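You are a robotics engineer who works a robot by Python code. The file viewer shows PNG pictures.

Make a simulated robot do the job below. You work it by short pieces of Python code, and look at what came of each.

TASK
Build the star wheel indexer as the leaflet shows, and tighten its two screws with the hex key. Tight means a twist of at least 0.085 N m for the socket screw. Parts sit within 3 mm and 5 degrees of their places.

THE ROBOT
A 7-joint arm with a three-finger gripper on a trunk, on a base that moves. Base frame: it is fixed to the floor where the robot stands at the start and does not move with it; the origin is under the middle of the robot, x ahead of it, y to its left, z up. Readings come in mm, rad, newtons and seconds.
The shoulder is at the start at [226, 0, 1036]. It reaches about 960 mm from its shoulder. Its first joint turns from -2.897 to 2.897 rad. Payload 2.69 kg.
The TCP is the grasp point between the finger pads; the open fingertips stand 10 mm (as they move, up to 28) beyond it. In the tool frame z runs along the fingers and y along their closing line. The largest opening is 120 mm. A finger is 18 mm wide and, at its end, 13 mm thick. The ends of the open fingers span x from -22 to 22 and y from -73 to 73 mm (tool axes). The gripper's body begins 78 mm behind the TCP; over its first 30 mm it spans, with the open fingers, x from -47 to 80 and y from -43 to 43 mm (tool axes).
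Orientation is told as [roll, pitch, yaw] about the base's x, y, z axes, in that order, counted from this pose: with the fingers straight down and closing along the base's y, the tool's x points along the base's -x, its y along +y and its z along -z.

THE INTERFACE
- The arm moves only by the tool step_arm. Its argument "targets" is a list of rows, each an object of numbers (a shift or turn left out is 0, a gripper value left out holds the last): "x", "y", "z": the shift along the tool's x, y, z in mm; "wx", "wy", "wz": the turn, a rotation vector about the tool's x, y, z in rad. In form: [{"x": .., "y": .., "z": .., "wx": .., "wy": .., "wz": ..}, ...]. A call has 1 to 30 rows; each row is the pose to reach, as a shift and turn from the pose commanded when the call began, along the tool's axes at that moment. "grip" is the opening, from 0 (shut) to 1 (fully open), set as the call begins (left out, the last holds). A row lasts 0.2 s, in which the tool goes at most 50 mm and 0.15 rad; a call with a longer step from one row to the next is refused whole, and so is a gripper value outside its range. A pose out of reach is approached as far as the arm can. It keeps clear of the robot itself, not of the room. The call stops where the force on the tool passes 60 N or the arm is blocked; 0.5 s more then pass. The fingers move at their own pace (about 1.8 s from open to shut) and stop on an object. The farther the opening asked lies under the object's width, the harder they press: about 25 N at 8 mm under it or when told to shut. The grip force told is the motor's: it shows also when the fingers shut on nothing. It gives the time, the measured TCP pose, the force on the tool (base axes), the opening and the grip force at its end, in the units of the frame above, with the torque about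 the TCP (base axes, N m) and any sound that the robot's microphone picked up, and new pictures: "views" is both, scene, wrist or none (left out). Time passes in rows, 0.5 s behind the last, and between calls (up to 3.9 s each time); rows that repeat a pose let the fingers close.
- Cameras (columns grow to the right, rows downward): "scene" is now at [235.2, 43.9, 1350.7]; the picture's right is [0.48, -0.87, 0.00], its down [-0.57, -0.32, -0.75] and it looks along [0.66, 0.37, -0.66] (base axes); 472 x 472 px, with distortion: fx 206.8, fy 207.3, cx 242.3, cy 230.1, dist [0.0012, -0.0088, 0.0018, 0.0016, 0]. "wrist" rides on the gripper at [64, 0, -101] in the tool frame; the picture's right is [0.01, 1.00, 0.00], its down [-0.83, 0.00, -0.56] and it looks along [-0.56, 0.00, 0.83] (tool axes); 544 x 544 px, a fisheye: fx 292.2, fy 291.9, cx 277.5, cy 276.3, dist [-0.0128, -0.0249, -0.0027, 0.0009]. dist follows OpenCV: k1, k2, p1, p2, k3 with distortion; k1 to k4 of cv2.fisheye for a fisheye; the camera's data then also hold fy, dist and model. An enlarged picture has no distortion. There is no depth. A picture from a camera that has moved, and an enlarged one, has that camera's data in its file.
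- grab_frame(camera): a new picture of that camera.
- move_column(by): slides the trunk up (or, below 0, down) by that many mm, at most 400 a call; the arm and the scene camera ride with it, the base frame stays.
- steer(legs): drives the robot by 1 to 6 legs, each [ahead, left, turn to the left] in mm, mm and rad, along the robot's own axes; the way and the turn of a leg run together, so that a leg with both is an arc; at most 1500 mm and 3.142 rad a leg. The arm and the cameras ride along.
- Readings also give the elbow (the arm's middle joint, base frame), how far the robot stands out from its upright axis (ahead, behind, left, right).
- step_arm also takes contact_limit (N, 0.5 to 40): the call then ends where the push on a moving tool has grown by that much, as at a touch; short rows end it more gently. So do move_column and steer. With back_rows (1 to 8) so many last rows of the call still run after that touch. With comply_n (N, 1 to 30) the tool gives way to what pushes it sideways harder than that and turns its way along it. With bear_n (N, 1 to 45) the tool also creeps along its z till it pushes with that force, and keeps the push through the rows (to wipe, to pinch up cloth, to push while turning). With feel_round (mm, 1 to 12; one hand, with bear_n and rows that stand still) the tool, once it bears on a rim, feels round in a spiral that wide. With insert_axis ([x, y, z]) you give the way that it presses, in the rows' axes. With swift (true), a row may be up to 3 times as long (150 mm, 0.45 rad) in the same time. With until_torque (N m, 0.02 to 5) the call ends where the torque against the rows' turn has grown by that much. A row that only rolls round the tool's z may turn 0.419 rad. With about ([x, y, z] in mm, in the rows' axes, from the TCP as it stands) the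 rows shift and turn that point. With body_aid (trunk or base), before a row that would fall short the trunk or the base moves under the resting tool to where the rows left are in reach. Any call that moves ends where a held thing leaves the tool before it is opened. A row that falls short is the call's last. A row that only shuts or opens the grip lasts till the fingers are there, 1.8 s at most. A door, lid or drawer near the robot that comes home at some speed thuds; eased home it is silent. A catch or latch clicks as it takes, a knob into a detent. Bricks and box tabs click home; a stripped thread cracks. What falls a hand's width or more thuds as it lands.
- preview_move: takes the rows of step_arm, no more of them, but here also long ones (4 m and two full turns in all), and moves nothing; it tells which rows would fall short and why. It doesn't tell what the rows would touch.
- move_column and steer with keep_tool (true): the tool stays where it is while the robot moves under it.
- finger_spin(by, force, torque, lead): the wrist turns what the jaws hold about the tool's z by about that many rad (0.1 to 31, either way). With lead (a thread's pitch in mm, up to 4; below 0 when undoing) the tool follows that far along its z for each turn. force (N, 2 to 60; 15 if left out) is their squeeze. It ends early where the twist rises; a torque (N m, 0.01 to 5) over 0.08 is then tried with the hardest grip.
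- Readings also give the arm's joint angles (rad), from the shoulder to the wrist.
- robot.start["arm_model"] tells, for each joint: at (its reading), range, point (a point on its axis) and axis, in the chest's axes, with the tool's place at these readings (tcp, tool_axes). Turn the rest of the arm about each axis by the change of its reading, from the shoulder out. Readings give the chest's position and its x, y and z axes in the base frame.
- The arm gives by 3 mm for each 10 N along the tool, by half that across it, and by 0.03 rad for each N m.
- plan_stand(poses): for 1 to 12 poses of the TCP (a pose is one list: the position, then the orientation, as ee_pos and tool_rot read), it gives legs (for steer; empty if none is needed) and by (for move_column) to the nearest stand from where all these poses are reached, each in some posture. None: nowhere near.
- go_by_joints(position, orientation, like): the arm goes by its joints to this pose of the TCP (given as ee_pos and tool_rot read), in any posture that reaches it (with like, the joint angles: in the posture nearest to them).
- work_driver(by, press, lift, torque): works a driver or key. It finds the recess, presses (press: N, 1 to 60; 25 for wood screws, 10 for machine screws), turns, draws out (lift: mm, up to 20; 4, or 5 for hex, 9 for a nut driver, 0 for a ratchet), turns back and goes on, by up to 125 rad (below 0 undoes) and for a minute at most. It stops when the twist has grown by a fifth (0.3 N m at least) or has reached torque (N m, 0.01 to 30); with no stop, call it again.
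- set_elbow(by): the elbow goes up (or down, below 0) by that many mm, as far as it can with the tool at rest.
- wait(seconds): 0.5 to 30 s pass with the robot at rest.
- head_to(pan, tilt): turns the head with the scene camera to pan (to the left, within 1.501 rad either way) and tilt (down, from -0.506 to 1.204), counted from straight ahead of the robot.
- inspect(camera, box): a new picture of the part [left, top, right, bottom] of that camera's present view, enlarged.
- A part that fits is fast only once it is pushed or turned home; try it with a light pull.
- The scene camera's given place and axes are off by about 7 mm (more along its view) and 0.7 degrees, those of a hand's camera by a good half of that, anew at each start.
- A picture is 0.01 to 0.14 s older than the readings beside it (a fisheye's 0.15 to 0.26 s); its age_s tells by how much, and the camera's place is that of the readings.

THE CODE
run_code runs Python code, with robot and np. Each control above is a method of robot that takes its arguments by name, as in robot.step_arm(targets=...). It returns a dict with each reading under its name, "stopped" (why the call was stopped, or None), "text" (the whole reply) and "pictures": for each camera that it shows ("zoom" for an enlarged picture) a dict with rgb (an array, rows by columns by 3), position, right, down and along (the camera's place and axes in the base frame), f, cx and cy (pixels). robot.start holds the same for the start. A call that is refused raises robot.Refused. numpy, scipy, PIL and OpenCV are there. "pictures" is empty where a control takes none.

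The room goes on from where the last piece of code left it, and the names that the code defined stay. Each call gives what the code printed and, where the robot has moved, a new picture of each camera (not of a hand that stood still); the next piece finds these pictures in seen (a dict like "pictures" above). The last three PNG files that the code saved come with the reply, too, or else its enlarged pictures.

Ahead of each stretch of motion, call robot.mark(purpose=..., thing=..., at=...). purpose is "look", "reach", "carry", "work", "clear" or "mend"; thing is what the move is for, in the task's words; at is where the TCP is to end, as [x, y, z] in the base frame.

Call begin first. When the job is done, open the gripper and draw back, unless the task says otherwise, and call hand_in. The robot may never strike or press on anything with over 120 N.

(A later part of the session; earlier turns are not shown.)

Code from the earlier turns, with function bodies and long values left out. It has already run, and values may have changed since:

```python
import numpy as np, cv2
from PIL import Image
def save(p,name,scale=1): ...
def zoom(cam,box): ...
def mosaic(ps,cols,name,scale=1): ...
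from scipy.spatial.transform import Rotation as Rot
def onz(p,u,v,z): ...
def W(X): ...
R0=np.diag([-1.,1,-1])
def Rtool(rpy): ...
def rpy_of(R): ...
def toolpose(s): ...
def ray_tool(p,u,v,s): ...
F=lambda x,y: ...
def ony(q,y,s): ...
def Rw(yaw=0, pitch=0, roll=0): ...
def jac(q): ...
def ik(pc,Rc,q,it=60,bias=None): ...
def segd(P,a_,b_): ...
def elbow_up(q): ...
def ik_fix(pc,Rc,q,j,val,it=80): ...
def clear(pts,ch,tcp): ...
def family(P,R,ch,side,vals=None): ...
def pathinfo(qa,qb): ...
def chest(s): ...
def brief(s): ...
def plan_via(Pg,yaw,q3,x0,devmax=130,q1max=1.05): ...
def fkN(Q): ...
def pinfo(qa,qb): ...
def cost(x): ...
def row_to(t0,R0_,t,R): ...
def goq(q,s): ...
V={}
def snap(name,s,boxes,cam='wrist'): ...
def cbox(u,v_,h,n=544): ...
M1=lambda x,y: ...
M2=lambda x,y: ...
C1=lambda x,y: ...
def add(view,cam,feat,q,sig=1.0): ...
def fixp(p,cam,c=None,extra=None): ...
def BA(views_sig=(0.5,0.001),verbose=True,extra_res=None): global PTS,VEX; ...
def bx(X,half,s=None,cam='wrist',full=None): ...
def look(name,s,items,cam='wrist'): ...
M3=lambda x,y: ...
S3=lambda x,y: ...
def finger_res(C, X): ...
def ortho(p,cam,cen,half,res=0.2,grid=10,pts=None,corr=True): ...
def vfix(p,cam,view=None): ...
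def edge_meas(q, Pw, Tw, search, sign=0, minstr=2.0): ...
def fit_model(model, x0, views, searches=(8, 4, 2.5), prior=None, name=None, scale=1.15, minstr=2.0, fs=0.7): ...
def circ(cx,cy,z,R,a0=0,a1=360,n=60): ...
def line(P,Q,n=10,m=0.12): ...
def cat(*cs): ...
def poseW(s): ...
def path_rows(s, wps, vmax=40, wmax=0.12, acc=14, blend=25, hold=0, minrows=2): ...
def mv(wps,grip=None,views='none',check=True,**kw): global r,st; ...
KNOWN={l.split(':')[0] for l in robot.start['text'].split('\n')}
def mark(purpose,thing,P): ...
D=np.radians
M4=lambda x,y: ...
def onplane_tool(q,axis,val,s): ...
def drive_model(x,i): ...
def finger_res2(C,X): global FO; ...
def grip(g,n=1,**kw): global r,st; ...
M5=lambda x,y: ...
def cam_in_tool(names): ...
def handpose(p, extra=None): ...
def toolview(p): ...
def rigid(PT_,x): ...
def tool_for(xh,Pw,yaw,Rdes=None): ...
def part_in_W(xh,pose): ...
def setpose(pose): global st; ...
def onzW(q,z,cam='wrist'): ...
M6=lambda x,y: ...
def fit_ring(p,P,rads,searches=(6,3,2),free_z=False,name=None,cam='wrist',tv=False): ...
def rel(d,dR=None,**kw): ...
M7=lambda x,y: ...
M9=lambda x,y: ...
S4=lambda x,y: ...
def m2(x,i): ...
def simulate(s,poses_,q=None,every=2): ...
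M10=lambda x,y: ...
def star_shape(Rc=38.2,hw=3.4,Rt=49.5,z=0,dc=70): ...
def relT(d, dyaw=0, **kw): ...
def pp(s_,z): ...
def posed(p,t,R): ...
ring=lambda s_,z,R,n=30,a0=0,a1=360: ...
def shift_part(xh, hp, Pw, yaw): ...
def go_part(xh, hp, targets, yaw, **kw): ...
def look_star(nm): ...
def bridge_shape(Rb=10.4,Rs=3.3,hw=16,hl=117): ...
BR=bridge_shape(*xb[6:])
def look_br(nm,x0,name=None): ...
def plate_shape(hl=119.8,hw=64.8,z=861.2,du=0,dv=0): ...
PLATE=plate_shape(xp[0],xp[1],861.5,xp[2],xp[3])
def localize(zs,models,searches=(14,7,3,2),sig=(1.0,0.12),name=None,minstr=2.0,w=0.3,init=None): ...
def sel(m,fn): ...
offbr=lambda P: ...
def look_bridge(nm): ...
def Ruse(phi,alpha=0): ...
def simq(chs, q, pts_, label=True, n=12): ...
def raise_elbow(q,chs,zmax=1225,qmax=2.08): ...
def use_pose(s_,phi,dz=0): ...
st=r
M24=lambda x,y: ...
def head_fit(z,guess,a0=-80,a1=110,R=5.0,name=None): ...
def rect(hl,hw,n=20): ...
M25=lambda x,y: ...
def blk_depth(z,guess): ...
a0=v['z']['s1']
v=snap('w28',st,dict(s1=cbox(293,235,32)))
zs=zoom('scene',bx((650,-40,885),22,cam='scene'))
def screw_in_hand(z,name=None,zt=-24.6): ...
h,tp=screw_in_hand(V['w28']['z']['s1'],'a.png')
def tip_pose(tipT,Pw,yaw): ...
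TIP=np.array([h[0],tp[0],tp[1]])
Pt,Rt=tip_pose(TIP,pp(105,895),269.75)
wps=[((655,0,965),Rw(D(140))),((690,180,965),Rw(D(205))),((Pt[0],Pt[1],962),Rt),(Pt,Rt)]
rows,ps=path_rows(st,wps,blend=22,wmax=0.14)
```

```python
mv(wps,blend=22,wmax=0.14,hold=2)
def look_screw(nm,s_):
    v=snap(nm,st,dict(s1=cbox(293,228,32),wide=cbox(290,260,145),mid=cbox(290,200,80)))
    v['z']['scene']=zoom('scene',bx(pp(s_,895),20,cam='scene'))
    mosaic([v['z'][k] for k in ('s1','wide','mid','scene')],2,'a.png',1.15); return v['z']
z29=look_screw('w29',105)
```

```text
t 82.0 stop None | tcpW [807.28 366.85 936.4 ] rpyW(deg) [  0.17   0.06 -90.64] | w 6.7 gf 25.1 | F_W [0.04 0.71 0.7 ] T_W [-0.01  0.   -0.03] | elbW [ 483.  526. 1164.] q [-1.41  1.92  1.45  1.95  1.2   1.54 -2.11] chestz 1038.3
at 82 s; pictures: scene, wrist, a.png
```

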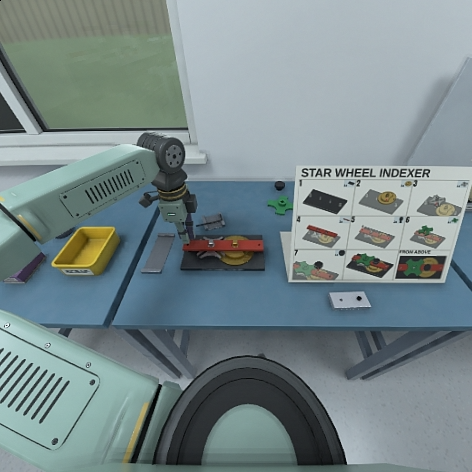

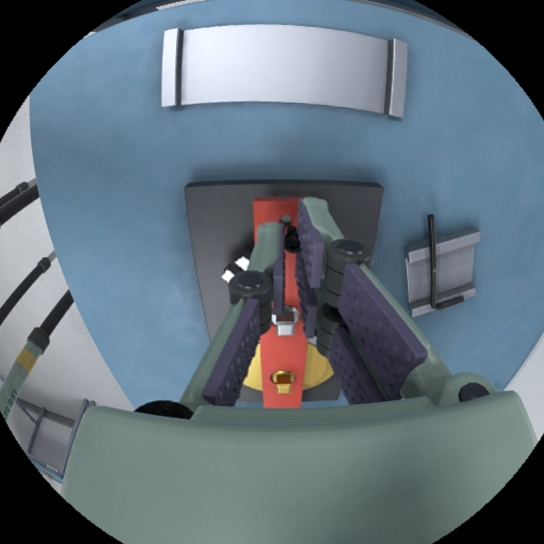

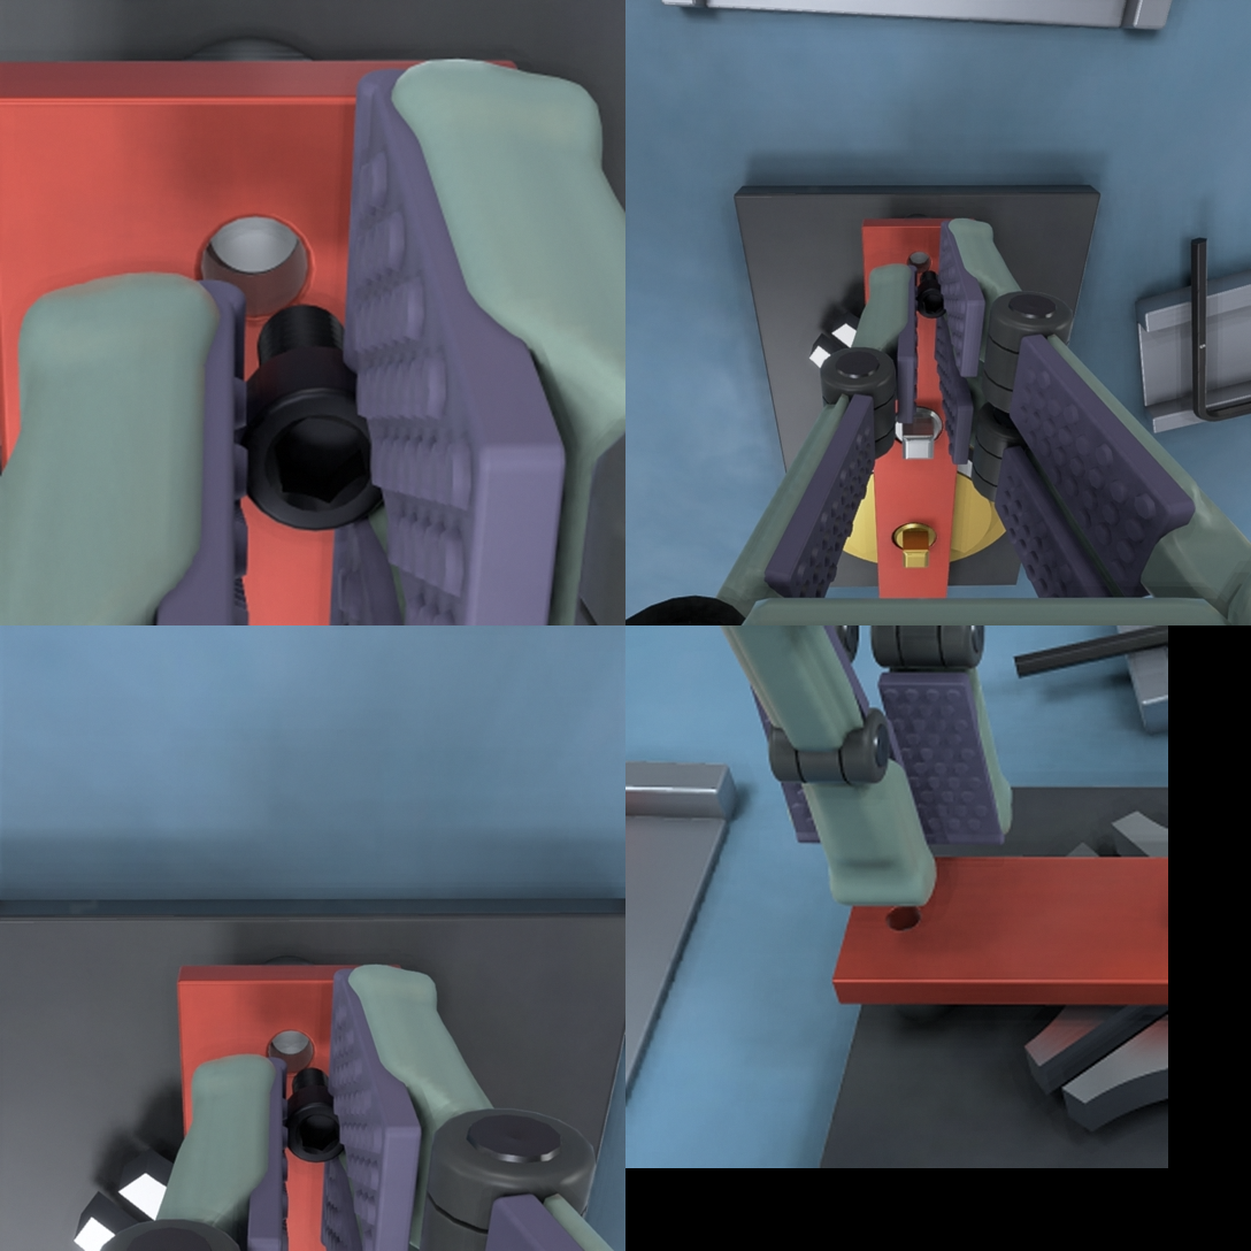

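```python
BRW=rigid(BR,np.array([805.51,262.82,888.95,0,0,89.65]))
def bridge_ring(s_,R=3.66,a0=0,a1=360,n=40):
    c_=np.array([805.51,262.82])+s_*np.array([np.cos(D(89.65)),np.sin(D(89.65))]); return circ(c_[0],c_[1],888.95,R,a0,a1,n)
def hand_on_plate(z,s_,name=None):
    return localize([z['wide'],z['mid'],z['s1']],[cat(sel(PLATE,offbr),BRW),cat(sel(PLATE,offbr),BRW),bridge_ring(s_)],searches=(16,8,4,2),name=name)
hp=hand_on_plate(z29,105,'a.png')
def tipW(hp,T): return hp[0]+hp[1]@R0.T@np.array(T)
print(hp[0],np.degrees(rpy_of(hp[1])),'tip',tipW(hp,TIP),'head',tipW(hp,[h[0],h[1],-24.6]),'hole',pp(105,881))
```

```text
loc [ 0.19 -0.22  0.11  0.15  0.57 -0.07] median px 0.33 324
[807.86 366.04 934.57] [  0.52   0.05 -90.81] tip [809.14 365.45 896.39] head [809.73 365.43 909.99] hole [806.14 367.62 881.  ]
at 82 s; pictures: a.png
```

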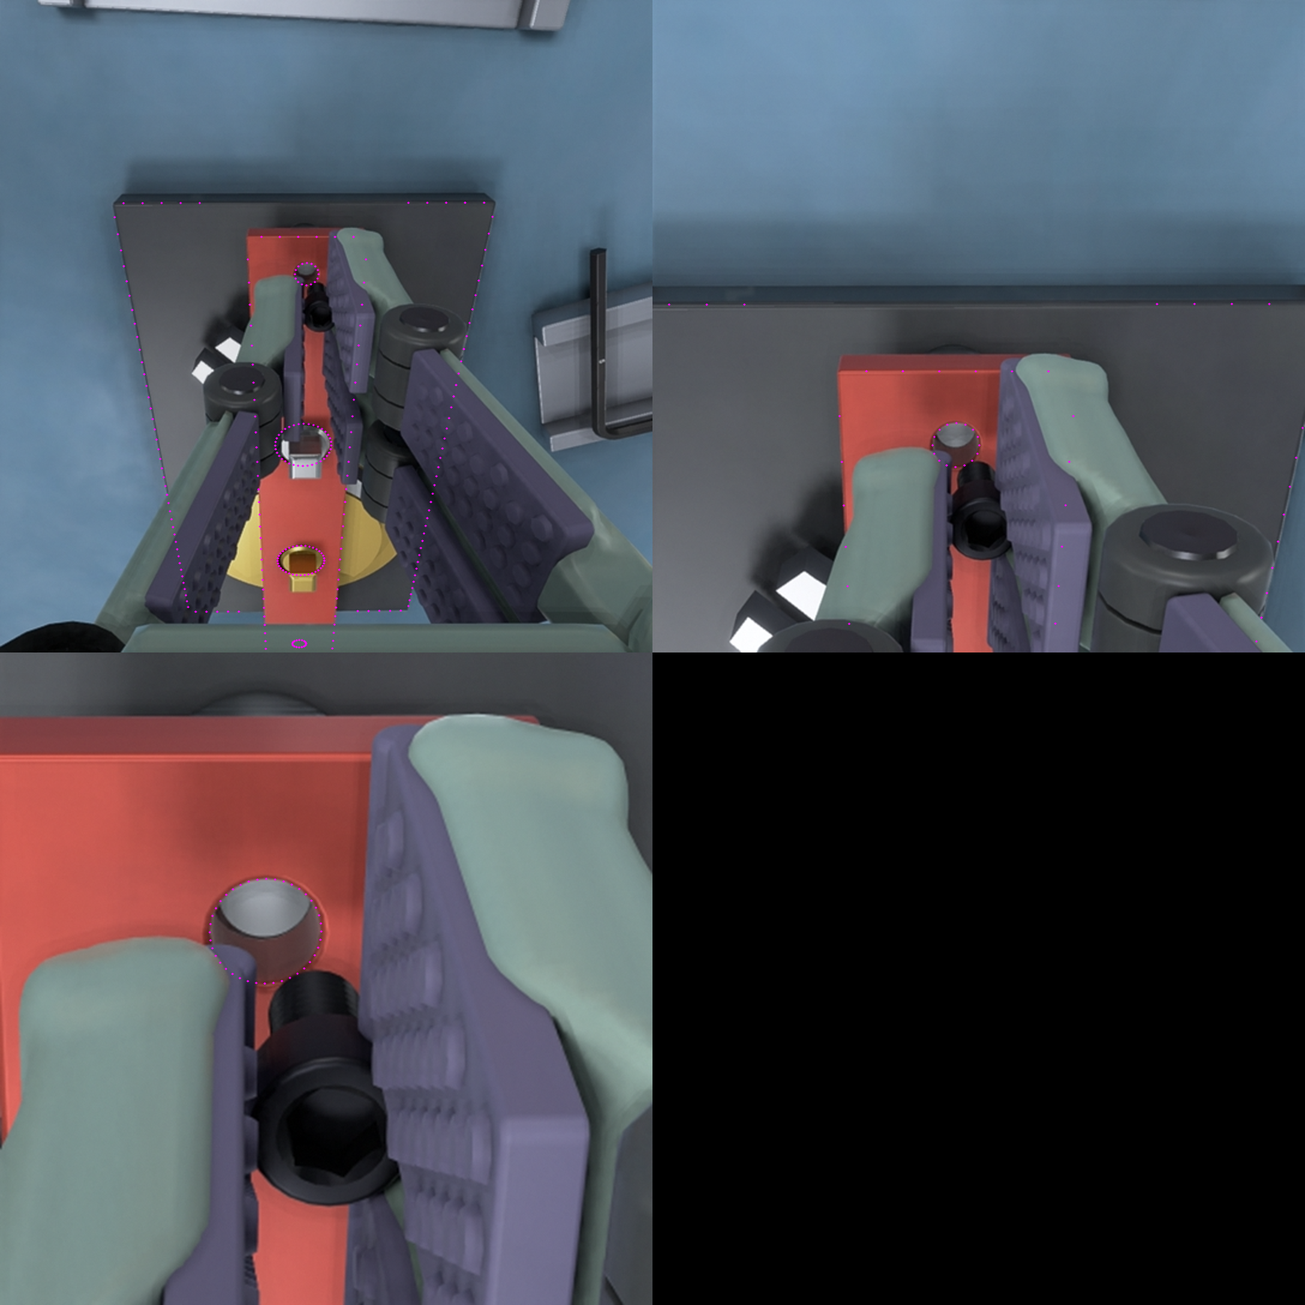

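```python
def go_tip(hp,T,targets,**kw):
    t,R=poseW(st); o=tipW(hp,T)
    return mv([(t+np.array(P)-o,R) for P in targets],**kw)
go_tip(hp,TIP,[pp(105,891.5)],vmax=2.5,acc=2.5,check=False)
z30=look_screw('w30',105)
hp=hand_on_plate(z30,105)
print('tip',tipW(hp,TIP),'hole',pp(105,881))
```

```text
t 83.3 stop None | tcpW [802.45 368.67 931.2 ] rpyW(deg) [  0.17  -0.06 -90.64] | w 6.7 gf 24.5 | F_W [0.26 0.25 0.5 ] T_W [ 0.    0.01 -0.01] | elbW [ 478.  530. 1163.] q [-1.42  1.92  1.46  1.96  1.21  1.54 -2.11] chestz 1038.3
loc [-0.28  0.15 -1.21  0.09  0.99 -0.21] median px 0.46 294
tip [806.05 368.46 891.73] hole [806.14 367.62 881.  ]
at 83 s; pictures: scene, wrist, a.png
```

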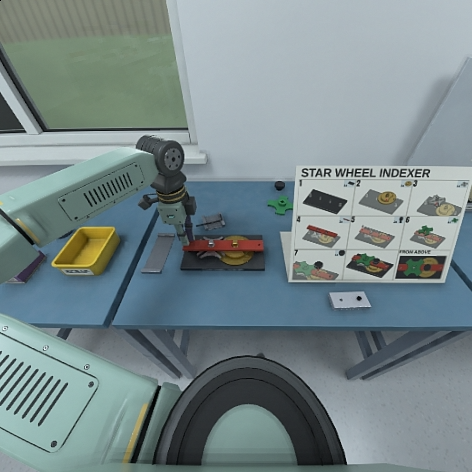

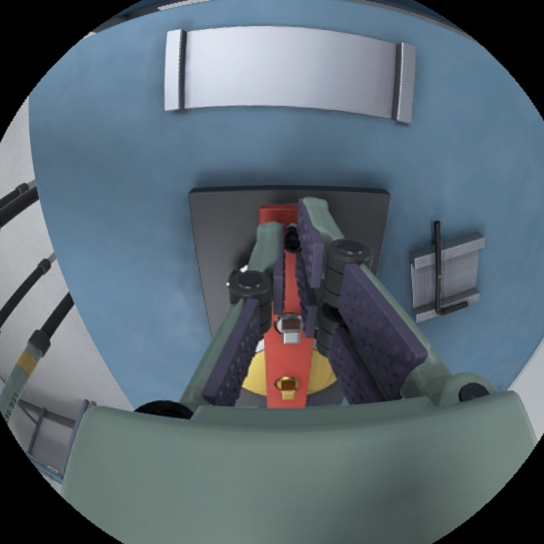

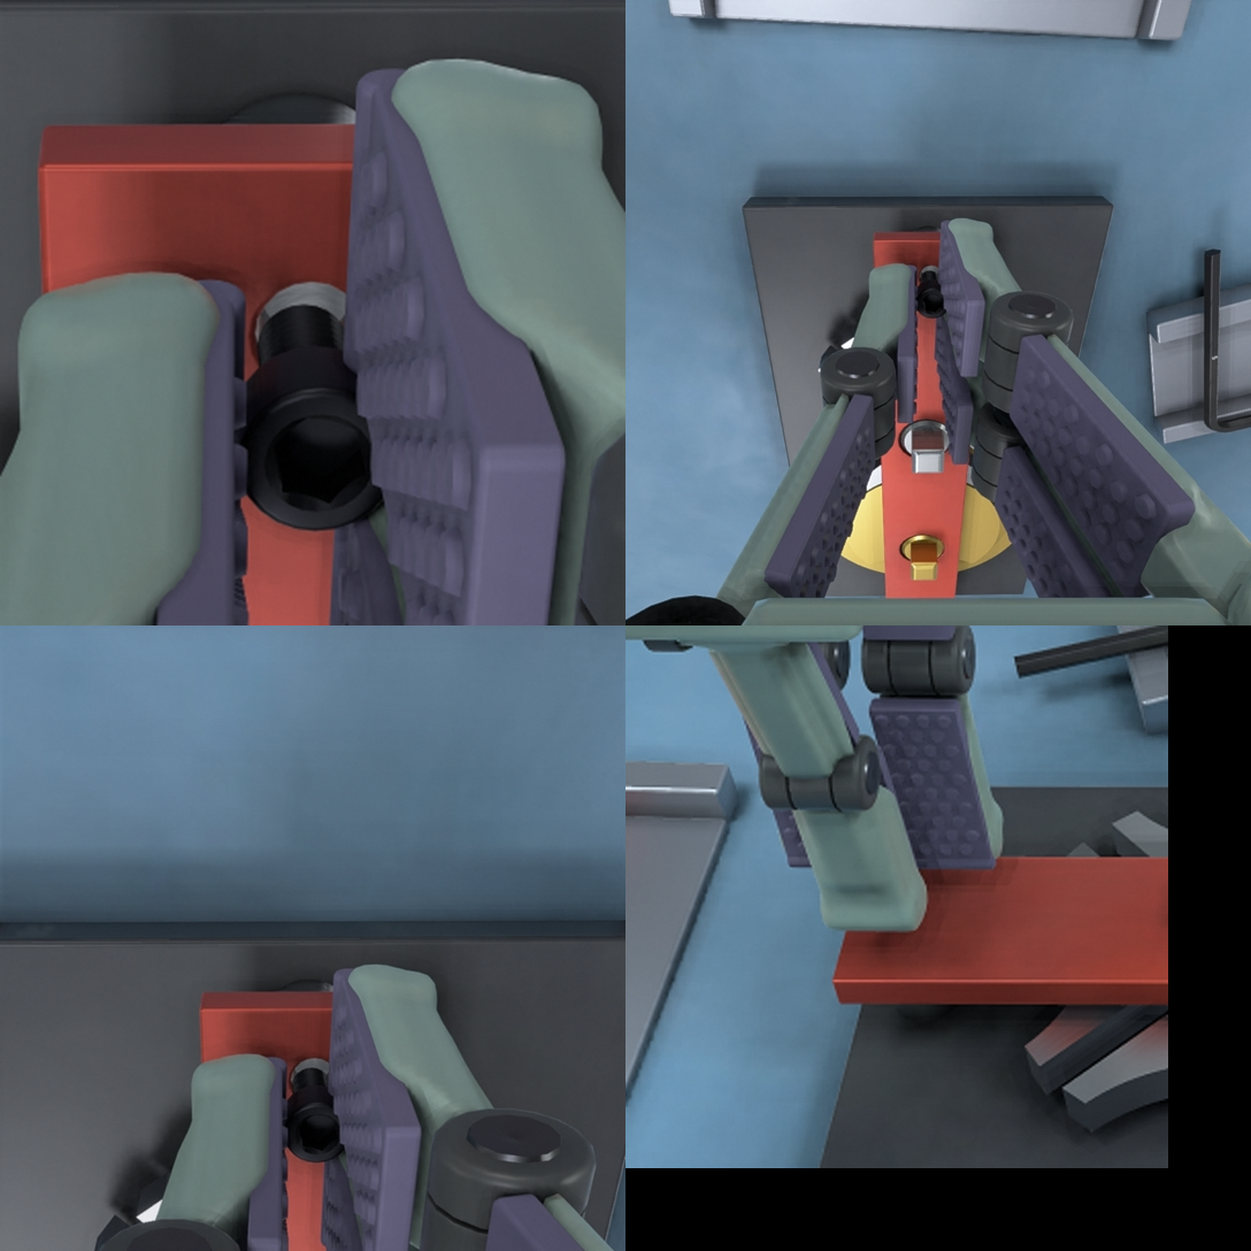

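```python
rel((0.2,-0.5,-12),vmax=1.3,acc=2,contact_limit=3,check=False)
z31=look_screw('w31',105)
hp=hand_on_plate(z31,105)
print('tip',tipW(hp,TIP),'hole',pp(105,881),'tcp',hp[0])
```

```text
t 85.6 stop stopped in row 9: the force on the tool changed by as much as was asked; the commanded pose now lies on the row's line, as far along as the tool got | tcpW [802.52 368.04 919.9 ] rpyW(deg) [  0.29   0.06 -90.64] | w 6.7 gf 25.4 | F_W [ 0.6  -0.53 -2.2 ] T_W [ 0.03 -0.07  0.03] | elbW [ 478.  531. 1162.] q [-1.42  1.91  1.48  1.97  1.23  1.52 -2.11] chestz 1038.2
  >> ["stopped in row 9: the force on the tool changed by as much as was asked; the commanded pose now lies on the row's line, as far along as the tool got"]
loc [-0.19 -0.28 -0.83  0.09  0.74 -0.12] median px 0.42 288
tip [806.4  367.26 881.86] hole [806.14 367.62 881.  ] tcp [805.16 367.9  920.04]
at 86 s; pictures: scene, wrist, a.png
```

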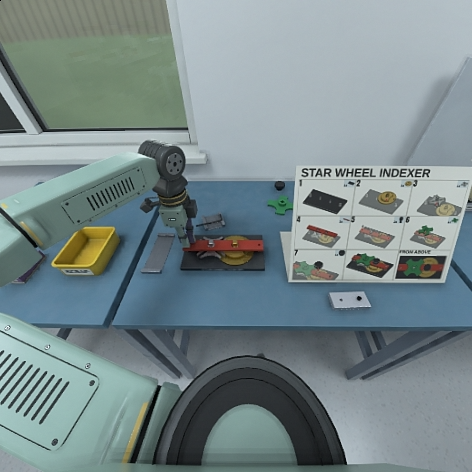

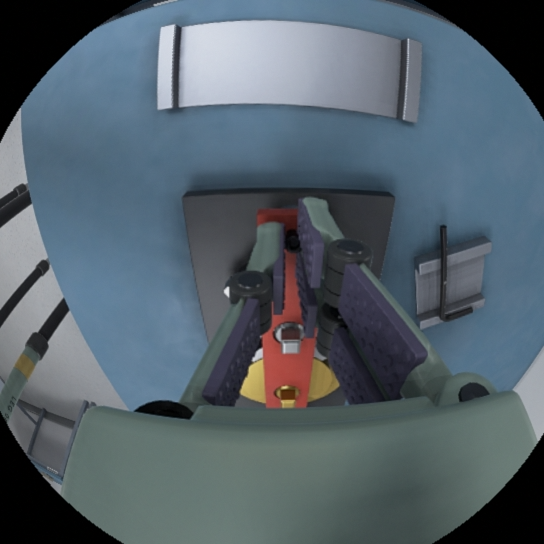

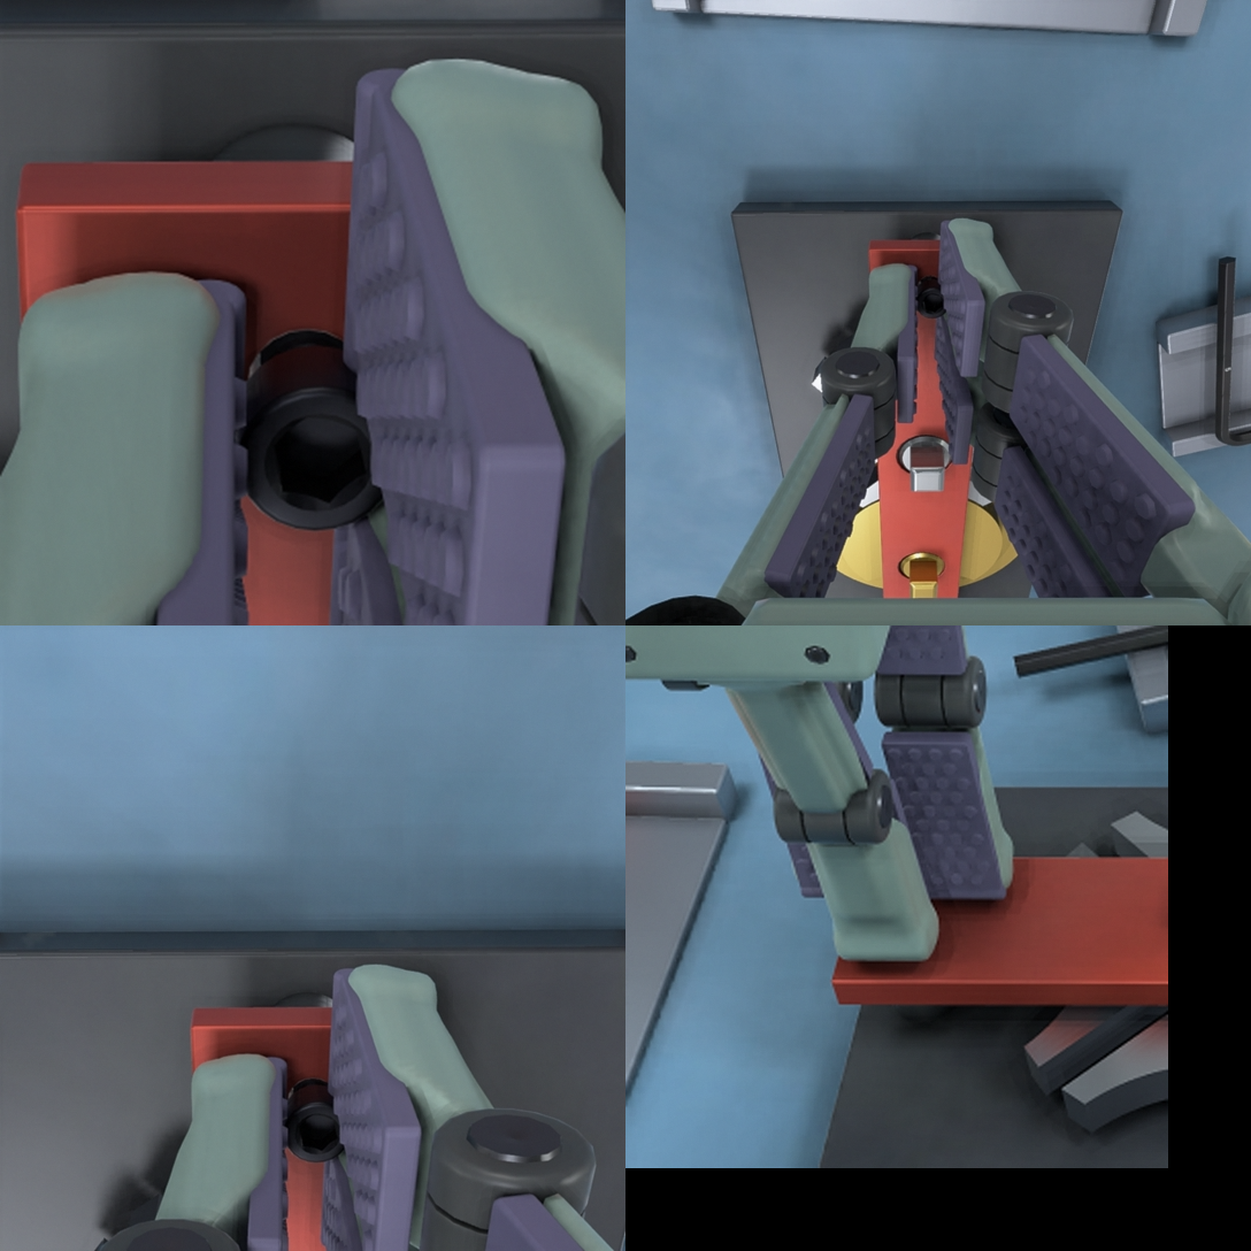

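```python
q=toolview(z31['s1']); P_=lambda x,y,z: W(onz(q,(x+.5)/1.15-.5,(y+.5)/1.15-.5,z))
zb=888.95-hp[0][2]; print('bridge z',zb,'f',z31['s1']['f'])
print('rim near',P_(305,331,zb),'bridge end',P_(200,209,zb),'left edge',P_(22,300,zb))
for z in (-26,-28,-30): print('head low near',z,P_(312,346,z),'head top far',P_(320,529,z+5.5),'left',P_(246,458,z+5.5))
z_=zoom('wrist',cbox(293,236,16)); im=np.asarray(z_['rgb']).astype(float); im=(255*(im/255)**0.5).astype(np.uint8)
z2_=V['w29']['z']['s1']; im2=(255*(np.asarray(z2_['rgb'])/255)**0.5).astype(np.uint8)[230:480,180:380]
mosaic([im,cv2.resize(im2,None,fx=2.17,fy=2.17,interpolation=cv2.INTER_CUBIC)],2,'a.png',1.15)
```

```text
bridge z -31.092350777141178 f 2029.4
rim near [ -3.62   0.68 -31.09] bridge end [-11.59  -6.03 -31.09] left edge [ -5.5  -17.03 -31.09]
head low near -26 [ -4.95   0.85 -26.  ] head top far [  4.65   1.49 -20.5 ] left [ -0.15  -3.14 -20.5 ]
head low near -28 [ -4.03   0.97 -28.  ] head top far [  5.76   1.63 -22.5 ] left [  0.89  -3.07 -22.5 ]
head low near -30 [ -3.1    1.09 -30.  ] head top far [  6.88   1.77 -24.5 ] left [  1.93  -3.01 -24.5 ]
at 86 s; pictures: a.png
```

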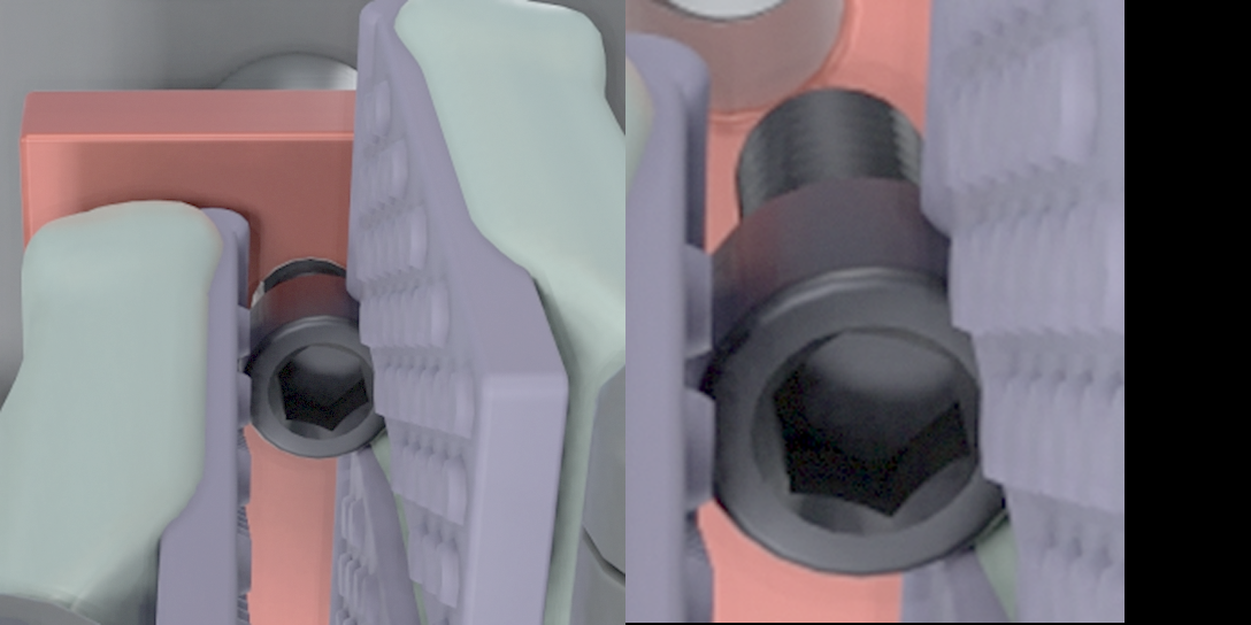

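```python
mark('work','first socket screw',pp(105,919))
r=robot.finger_spin(by=2.6,force=12,lead=1.0,torque=0.04); st=r; brief(r); print([l for l in r['text'].split('\n') if l.split(':')[0] not in KNOWN], r['text'])
z32=look_screw('w32',105)
```

```text
t 98.6 stop the grip shut on nothing | tcpW [804.34 369.91 927.9 ] rpyW(deg) [  0.11   0.11 -89.95] | w 0.2 gf 20.9 | F_W [-0.44  0.81  0.7 ] T_W [-0.05 -0.02 -0.01] | elbW [ 506.  544. 1053.] q [-1.34  1.58  1.24  1.96  1.44  1.87 -2.21] chestz 1038.6
['fingers rolled: 0.0', 'strokes: 1', 'stopped: the grip shut on nothing'] time_s: 98.6
ee_pos: [712.2, 525.9, 927.9]
tool_rot: [0.002, 0.002, -1.365]
force: [-0.6, 0.7, 0.7]
mean force: [0.09, 0.14, 0.23]
ft_torque: [-0.04, -0.03, -0.01]
width: 0.2
gripper_force: 20.9
joint angles: [-1.34, 1.58, 1.244, 1.958, 1.438, 1.868, -2.206]
elbow: [384.9, 635.5, 1053.0]
trunk travel left (down, up): [-614.0, -1.0]
robot x, y, heading: [122.9, 230.8, 0.209]
stands out: [688.0, 306.0, 411.0, 306.0]
chest position: [247.1, 255.8, 1038.6]
chest axes: [[0.9783, 0.2074, 0.0], [-0.2074, 0.9783, 0.0], [0.0, 0.0, 1.0]]
head pan, tilt: [0.002, 0.799]
fingers rolled: 0.0
strokes: 1
stopped: the grip shut on nothing
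at 99 s; pictures: scene, wrist, a.png
```

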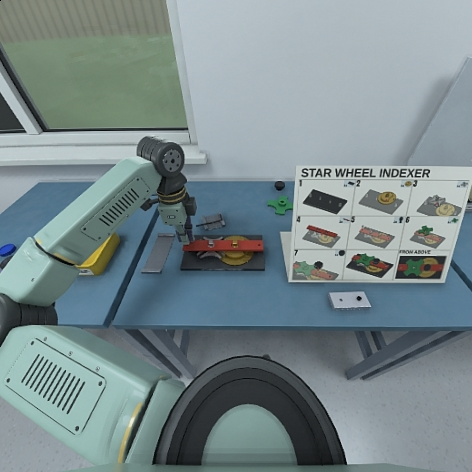

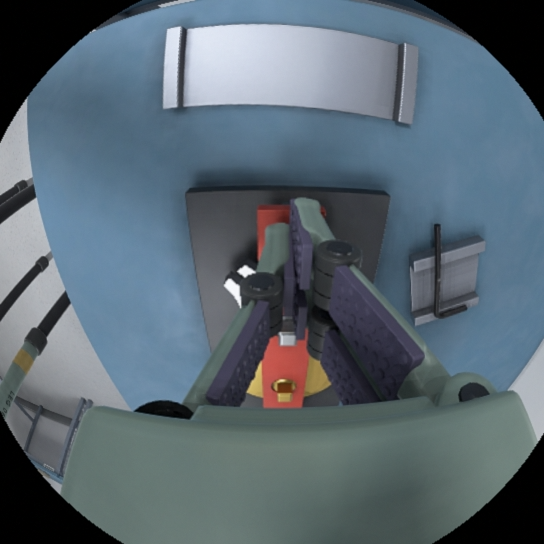

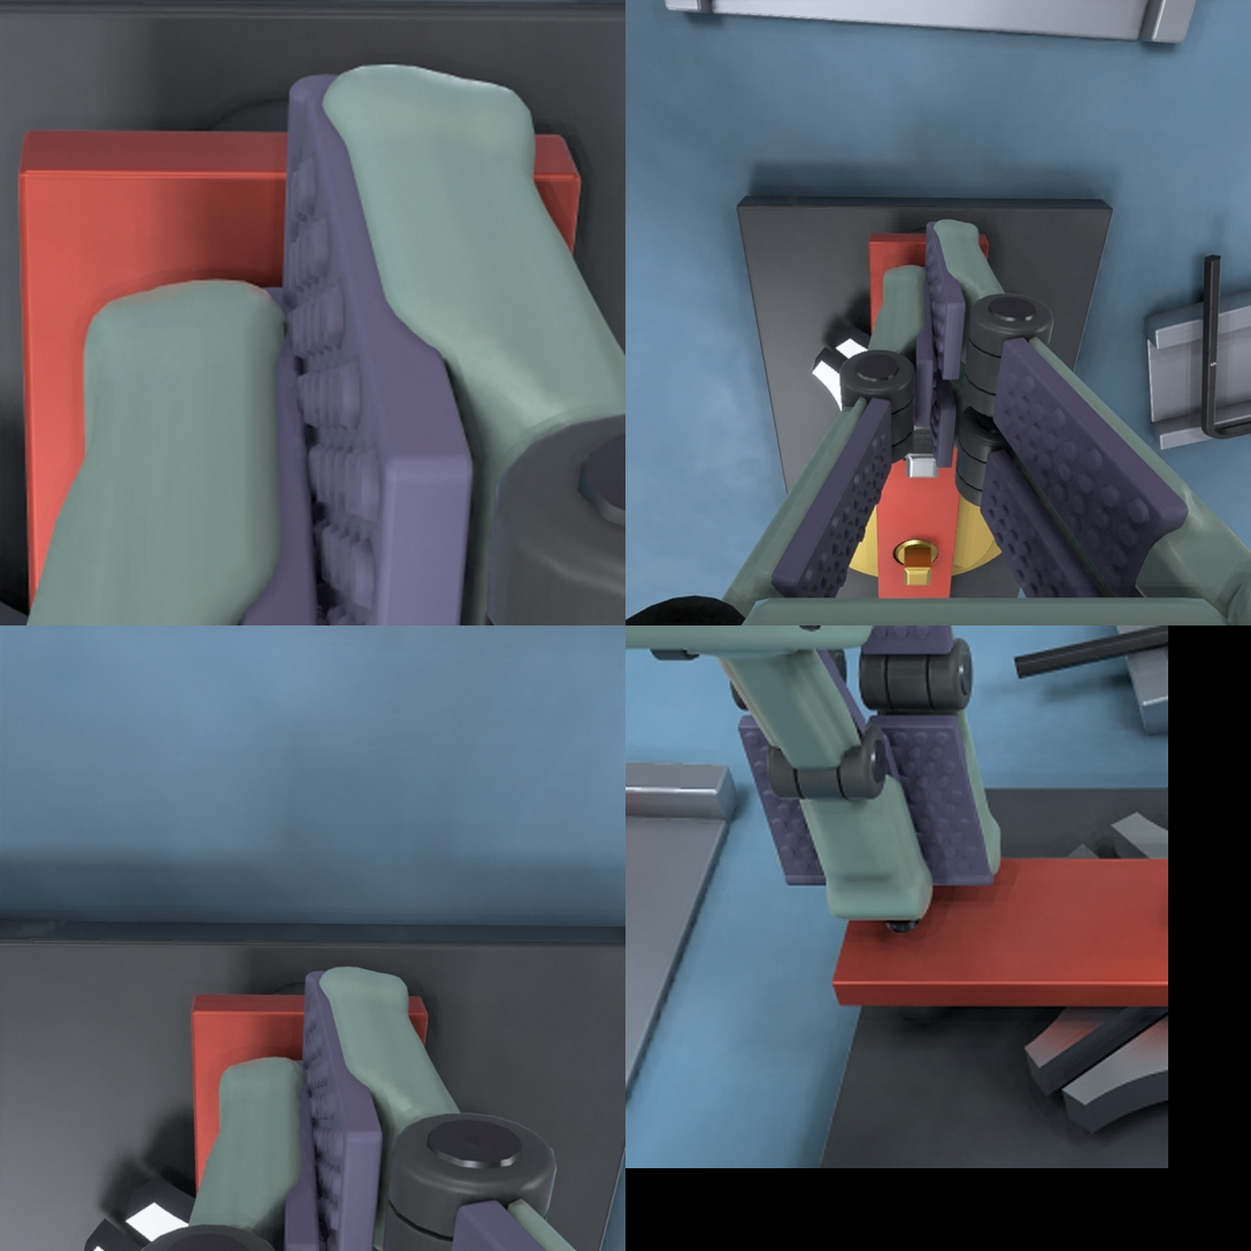

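```python
mark('mend','first socket screw',pp(105,923))
grip(0.15)
z33=look_screw('w33',105)
hp=hand_on_plate(z33,105); print(hp[0],np.degrees(rpy_of(hp[1])))
q=toolview(z33['s1'])
```

```text
t 100.0 stop None | tcpW [803.29 370.23 928.  ] rpyW(deg) [  0.11   0.11 -89.95] | w 18.1 gf 0.1 | F_W [-0.61  0.02  0.7 ] T_W [-0.01  0.01 -0.01] | elbW [ 506.  544. 1053.] q [-1.34  1.58  1.25  1.96  1.44  1.87 -2.2 ] chestz 1038.6
loc [-0.14 -0.63 -0.02  0.    0.53 -0.07] median px 0.42 305
[805.37 368.65 927.41] [  0.56  -0.07 -90.09]
at 100 s; pictures: scene, wrist, a.png
```

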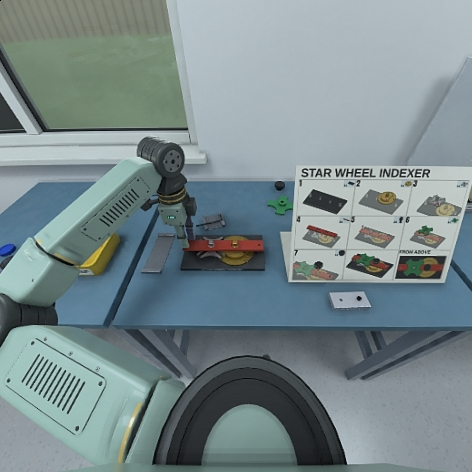

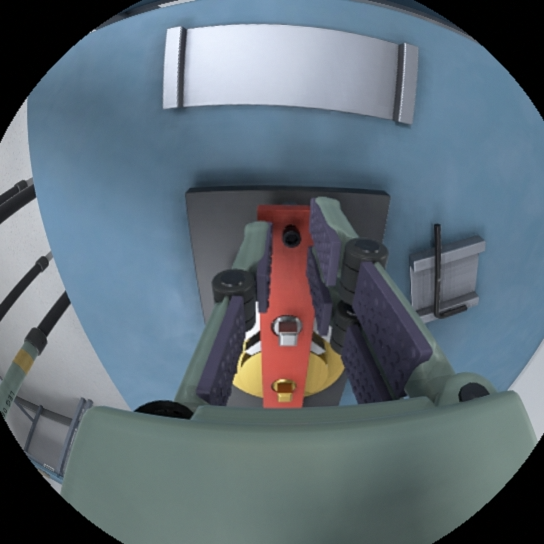

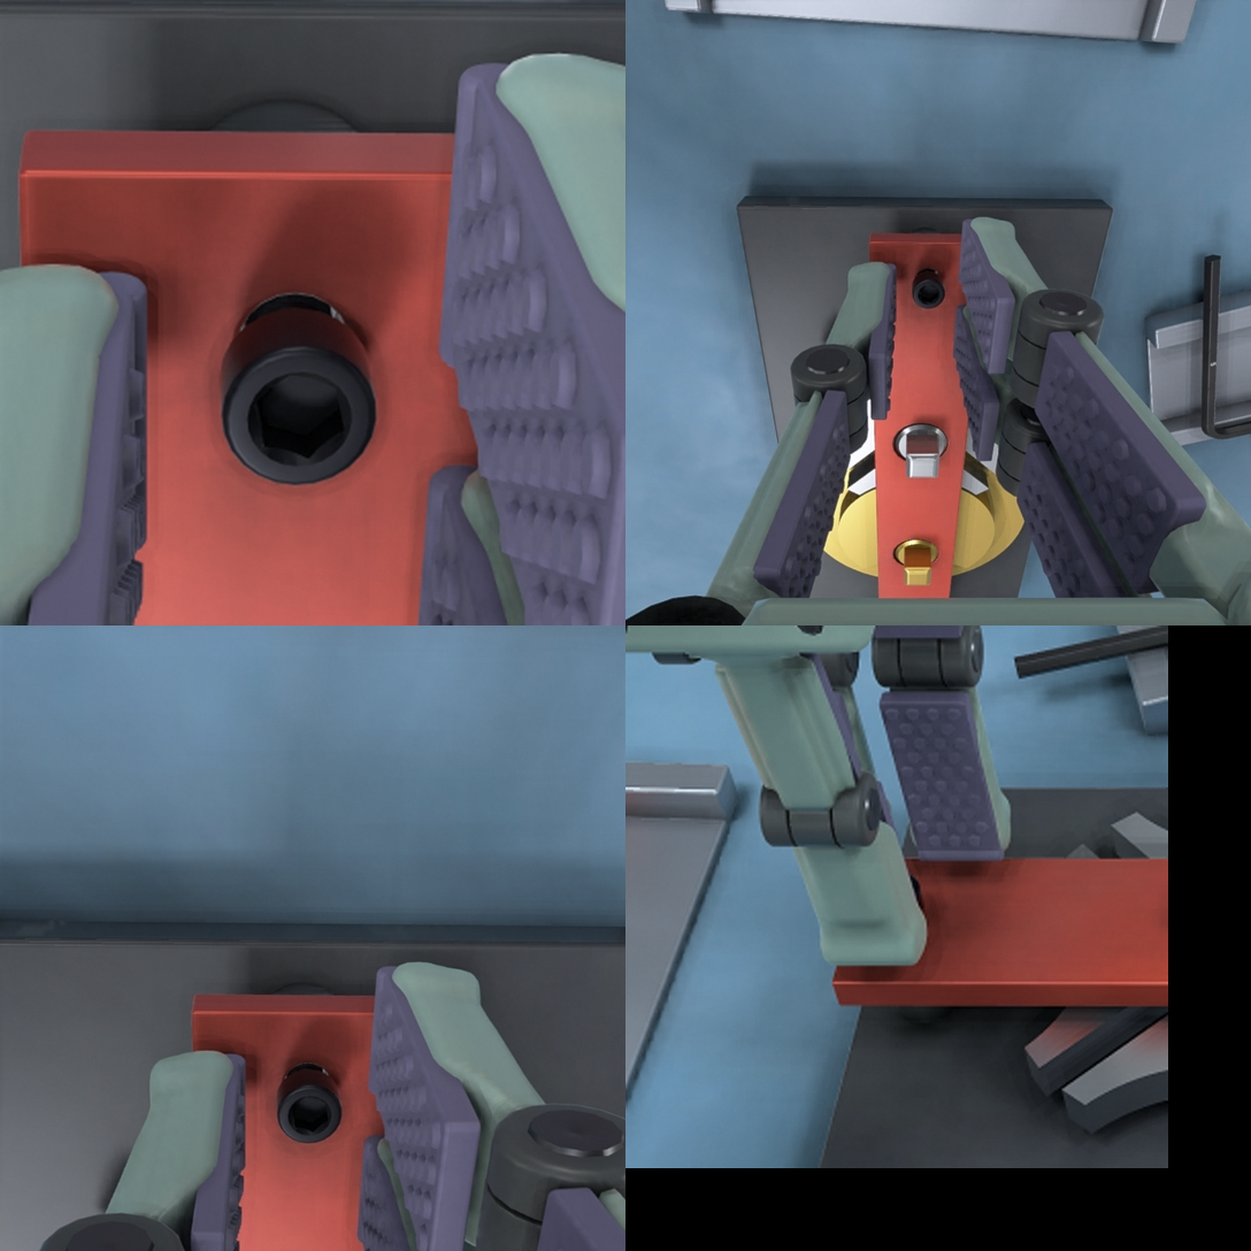

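```python
def gam(z,g=0.45):
    q=dict(z); q['rgb']=(255*(np.asarray(z['rgb'])/255.)**g).astype(np.uint8); return q
def head_on_plate(z,hp,s_,z0=899,name='h.png'):
    q=posed(gam(z),*hp); c_=pp(s_,0); cam=W(q['position']); az=np.degrees(np.arctan2(c_[1]-cam[1],c_[0]-cam[0]))
    x=fit_model(lambda x,i: circ(x[0],x[1],x[2]-0.4,5.0,az-100,az+100,40),[c_[0],c_[1],z0],[q],searches=(14,6,2))
    # height if the axis is on the hole
    d_=(x-cam); k=((c_[:2]-cam[:2])@d_[:2])/(d_[:2]@d_[:2]); on=cam+k*d_
    print('head by size',x,'| on the axis',on,'side off',on[:2]-c_[:2])
    im=ortho(q,'wrist',np.r_[on[:2],on[2]-0.5],8,0.025,grid=0,corr=False)
    n=im.shape[0]
    for a_ in range(0,360,10):
        p1=(int(n/2-np.sin(D(a_))*5.6/0.025),int(n/2-np.cos(D(a_))*5.6/0.025)); p2=(int(n/2-np.sin(D(a_))*(6.3 if a_%30==0 else 5.9)/0.025),int(n/2-np.cos(D(a_))*(6.3 if a_%30==0 else 5.9)/0.025))
        cv2.line(im,p1,p2,(255,255,0),1)
        if a_%30==0: cv2.putText(im,str(a_),(int(n/2-np.sin(D(a_))*7/0.025)-12,int(n/2-np.cos(D(a_))*7/0.025)+5),0,0.5,(255,255,255),1)
    Image.fromarray(im).save(name); return on,im
on,im=head_on_plate(z33['s1'],hp,105)
```

```text
fit [806.37 364.86 893.88] median err px 0.19 n 40
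head by size [806.37 364.86 893.88] | on the axis [806.01 367.6  899.35] side off [-0.13 -0.02]
at 100 s; pictures: h.png
```

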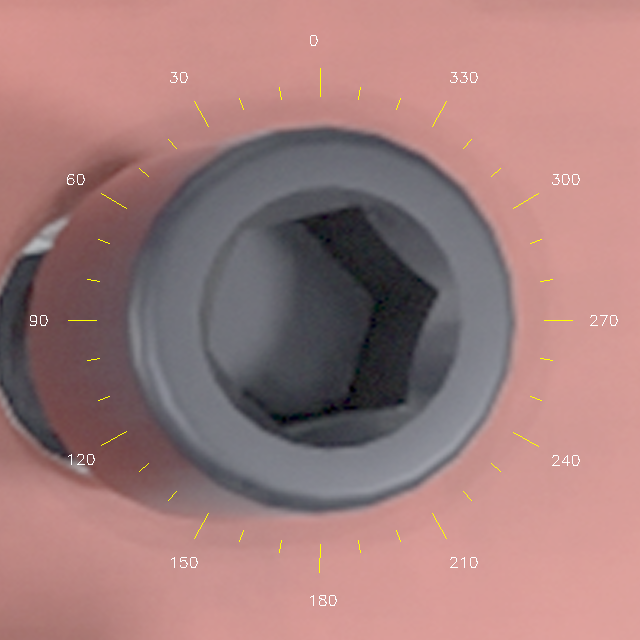

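```python
r=robot.set_elbow(by=100); st=r; brief(r)
SCR=np.array([0.0,1.3,0])
def look_head(nm,s_,pic=True):
    v=snap(nm,st,dict(s1=cbox(293,232,32),wide=cbox(290,260,145),mid=cbox(290,200,80))); z=v['z']
    hp=localize([z['wide'],z['mid']],cat(sel(PLATE,offbr),BRW),searches=(12,6,3,2))
    o=(pp(s_,888.95)-hp[0])@hp[1]@R0.T
    print('tcp',hp[0],'rpy',np.degrees(rpy_of(hp[1])),'hole in toolview',o)
    if pic: mosaic([gam(z['s1'],0.7),z['wide']],2,'a.png',1.1)
    return z,hp
def go_screw(hp,s_,z,yaw,**kw):
    t,R=poseW(st); y0=rpy_of(hp[1])[2]; dy=(D(yaw)-y0+np.pi)%(2*np.pi)-np.pi; dR=Rot.from_euler('z',dy).as_matrix()
    P=pp(s_,z)-Rw(D(yaw))@R0.T@SCR
    return mv([(t+P-hp[0],dR@R)],check=False,**kw)
z,hp=look_head('w34',105,False)
go_screw(hp,105,921.8,300,vmax=2,wmax=0.14,acc=2)
z,hp=look_head('w35',105)
```

```text
t 101.2 stop None | tcpW [803.72 369.83 927.9 ] rpyW(deg) [  0.06   0.11 -89.95] | w 18.1 gf 0.0 | F_W [-0.08  0.12  0.7 ] T_W [ 0.01 -0.   -0.01] | elbW [ 483.  530. 1153.] q [-1.41  1.9   1.45  1.96  1.23  1.56 -2.13] chestz 1035.1
loc [-0.05 -0.86 -0.59  0.31  0.66 -0.14] median px 0.34 278
tcp [805.85 368.1  926.86] rpy [  0.41   0.23 -90.18] hole in toolview [  0.63   0.01 -37.91]
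t 102.7 stop None | tcpW [803.66 368.11 921.8 ] rpyW(deg) [  0.11   0.23 -59.47] | w 18.1 gf 0.0 | F_W [ 0.05 -0.73 -0.3 ] T_W [-0.03  0.02 -0.01] | elbW [ 478.  522. 1175.] q [-1.42  1.96  1.5   1.96  1.19  1.49 -2.64] chestz 1035.2
loc [-0.67 -0.85  0.79 -0.06  0.58 -0.87] median px 0.26 234
tcp [804.49 367.38 921.7 ] rpy [  0.52   0.2  -60.2 ] hole in toolview [  0.72   1.25 -32.76]
at 103 s; pictures: scene, wrist, a.png
```

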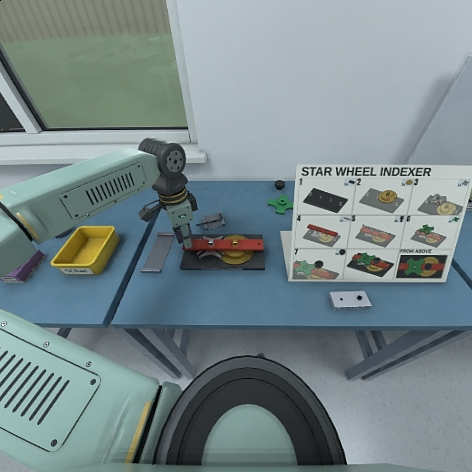

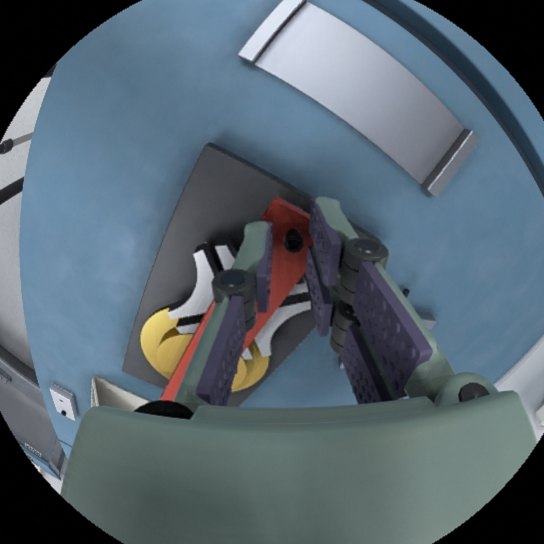

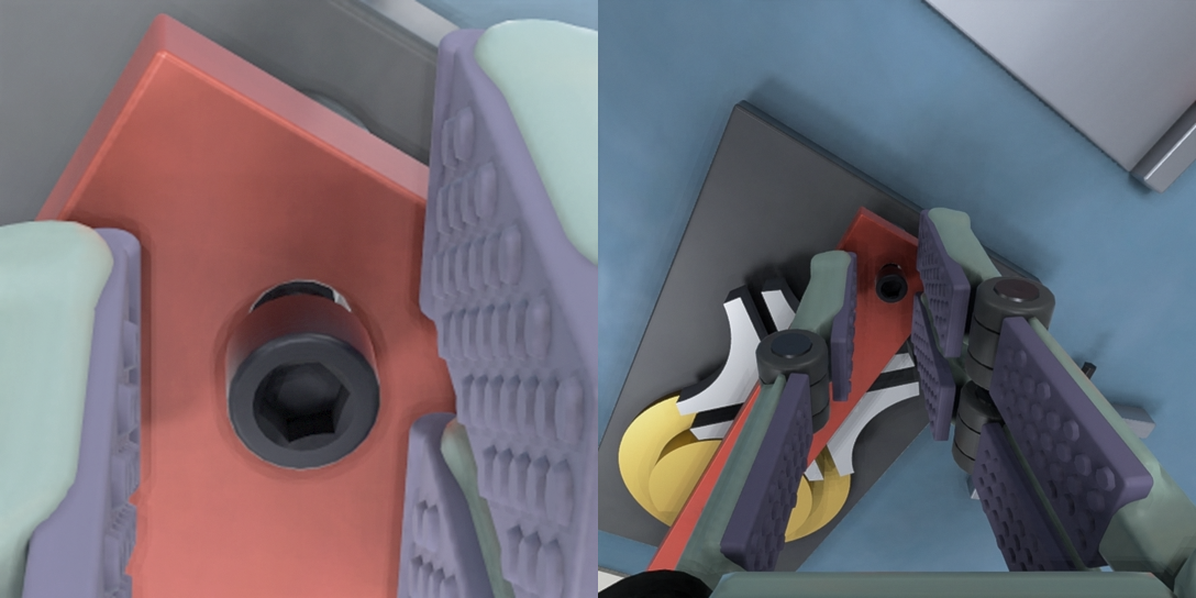

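```python
ABOUT=[0.0,1.4,0.0]
def roll_rows(ang,step=0.40,dz=0.0):
    n=int(np.ceil(abs(ang)/step))+1
    w=np.ones(n); w[0]=w[-1]=0.5; c_=np.cumsum(w)/w.sum()
    return [dict(wz=float(ang*k),**({'z':float(dz*k)} if dz else {})) for k in c_]
def call(**kw):
    global st,r
    r=robot.step_arm(views='none',**kw); st=r; brief(r)
    ex=[l for l in r['text'].split('\n') if l.split(':')[0] not in KNOWN]
    if ex: print('  >>',ex)
    if r.get('mean force') is not None: print('   meanF_W',W(r['mean force']))
    return r
mark('work','first socket screw',pp(105,920))
call(targets=[dict(x=-0.6)]*4,grip=0.0)
try:
    call(targets=roll_rows(D(170),dz=0.7),about=ABOUT)
except robot.Refused as e:
    print('refused',e)
z,hp=look_head('w36',105)
```

```text
t 104.0 stop None | tcpW [804.07 367.62 921.6 ] rpyW(deg) [  0.17   0.17 -59.87] | w 6.7 gf 25.0 | F_W [ 1.48  1.22 -0.3 ] T_W [ 0.02 -0.07 -0.03] | elbW [ 478.  522. 1175.] q [-1.42  1.96  1.5   1.97  1.19  1.49 -2.64] chestz 1035.2
   meanF_W [1.92 2.04 0.26]
t 106.8 stop None | tcpW [804.57 369.04 921.2 ] rpyW(deg) [ -0.23   0.   130.18] | w 6.7 gf 24.6 | F_W [-0.08 -0.39 -0.7 ] T_W [0.01 0.03 0.  ] | elbW [ 494.  543. 1099.] q [-1.38  1.72  1.35  1.96  1.35  1.71  0.27] chestz 1037.7
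loc [ 1.29 -0.59 -1.24  0.13  0.3  -0.06] median px 0.39 172
tcp [807.75 367.94 919.52] rpy [  0.93  -0.48 129.97] hole in toolview [  0.53   0.94 -30.6 ]
at 107 s; pictures: scene, wrist, a.png
```

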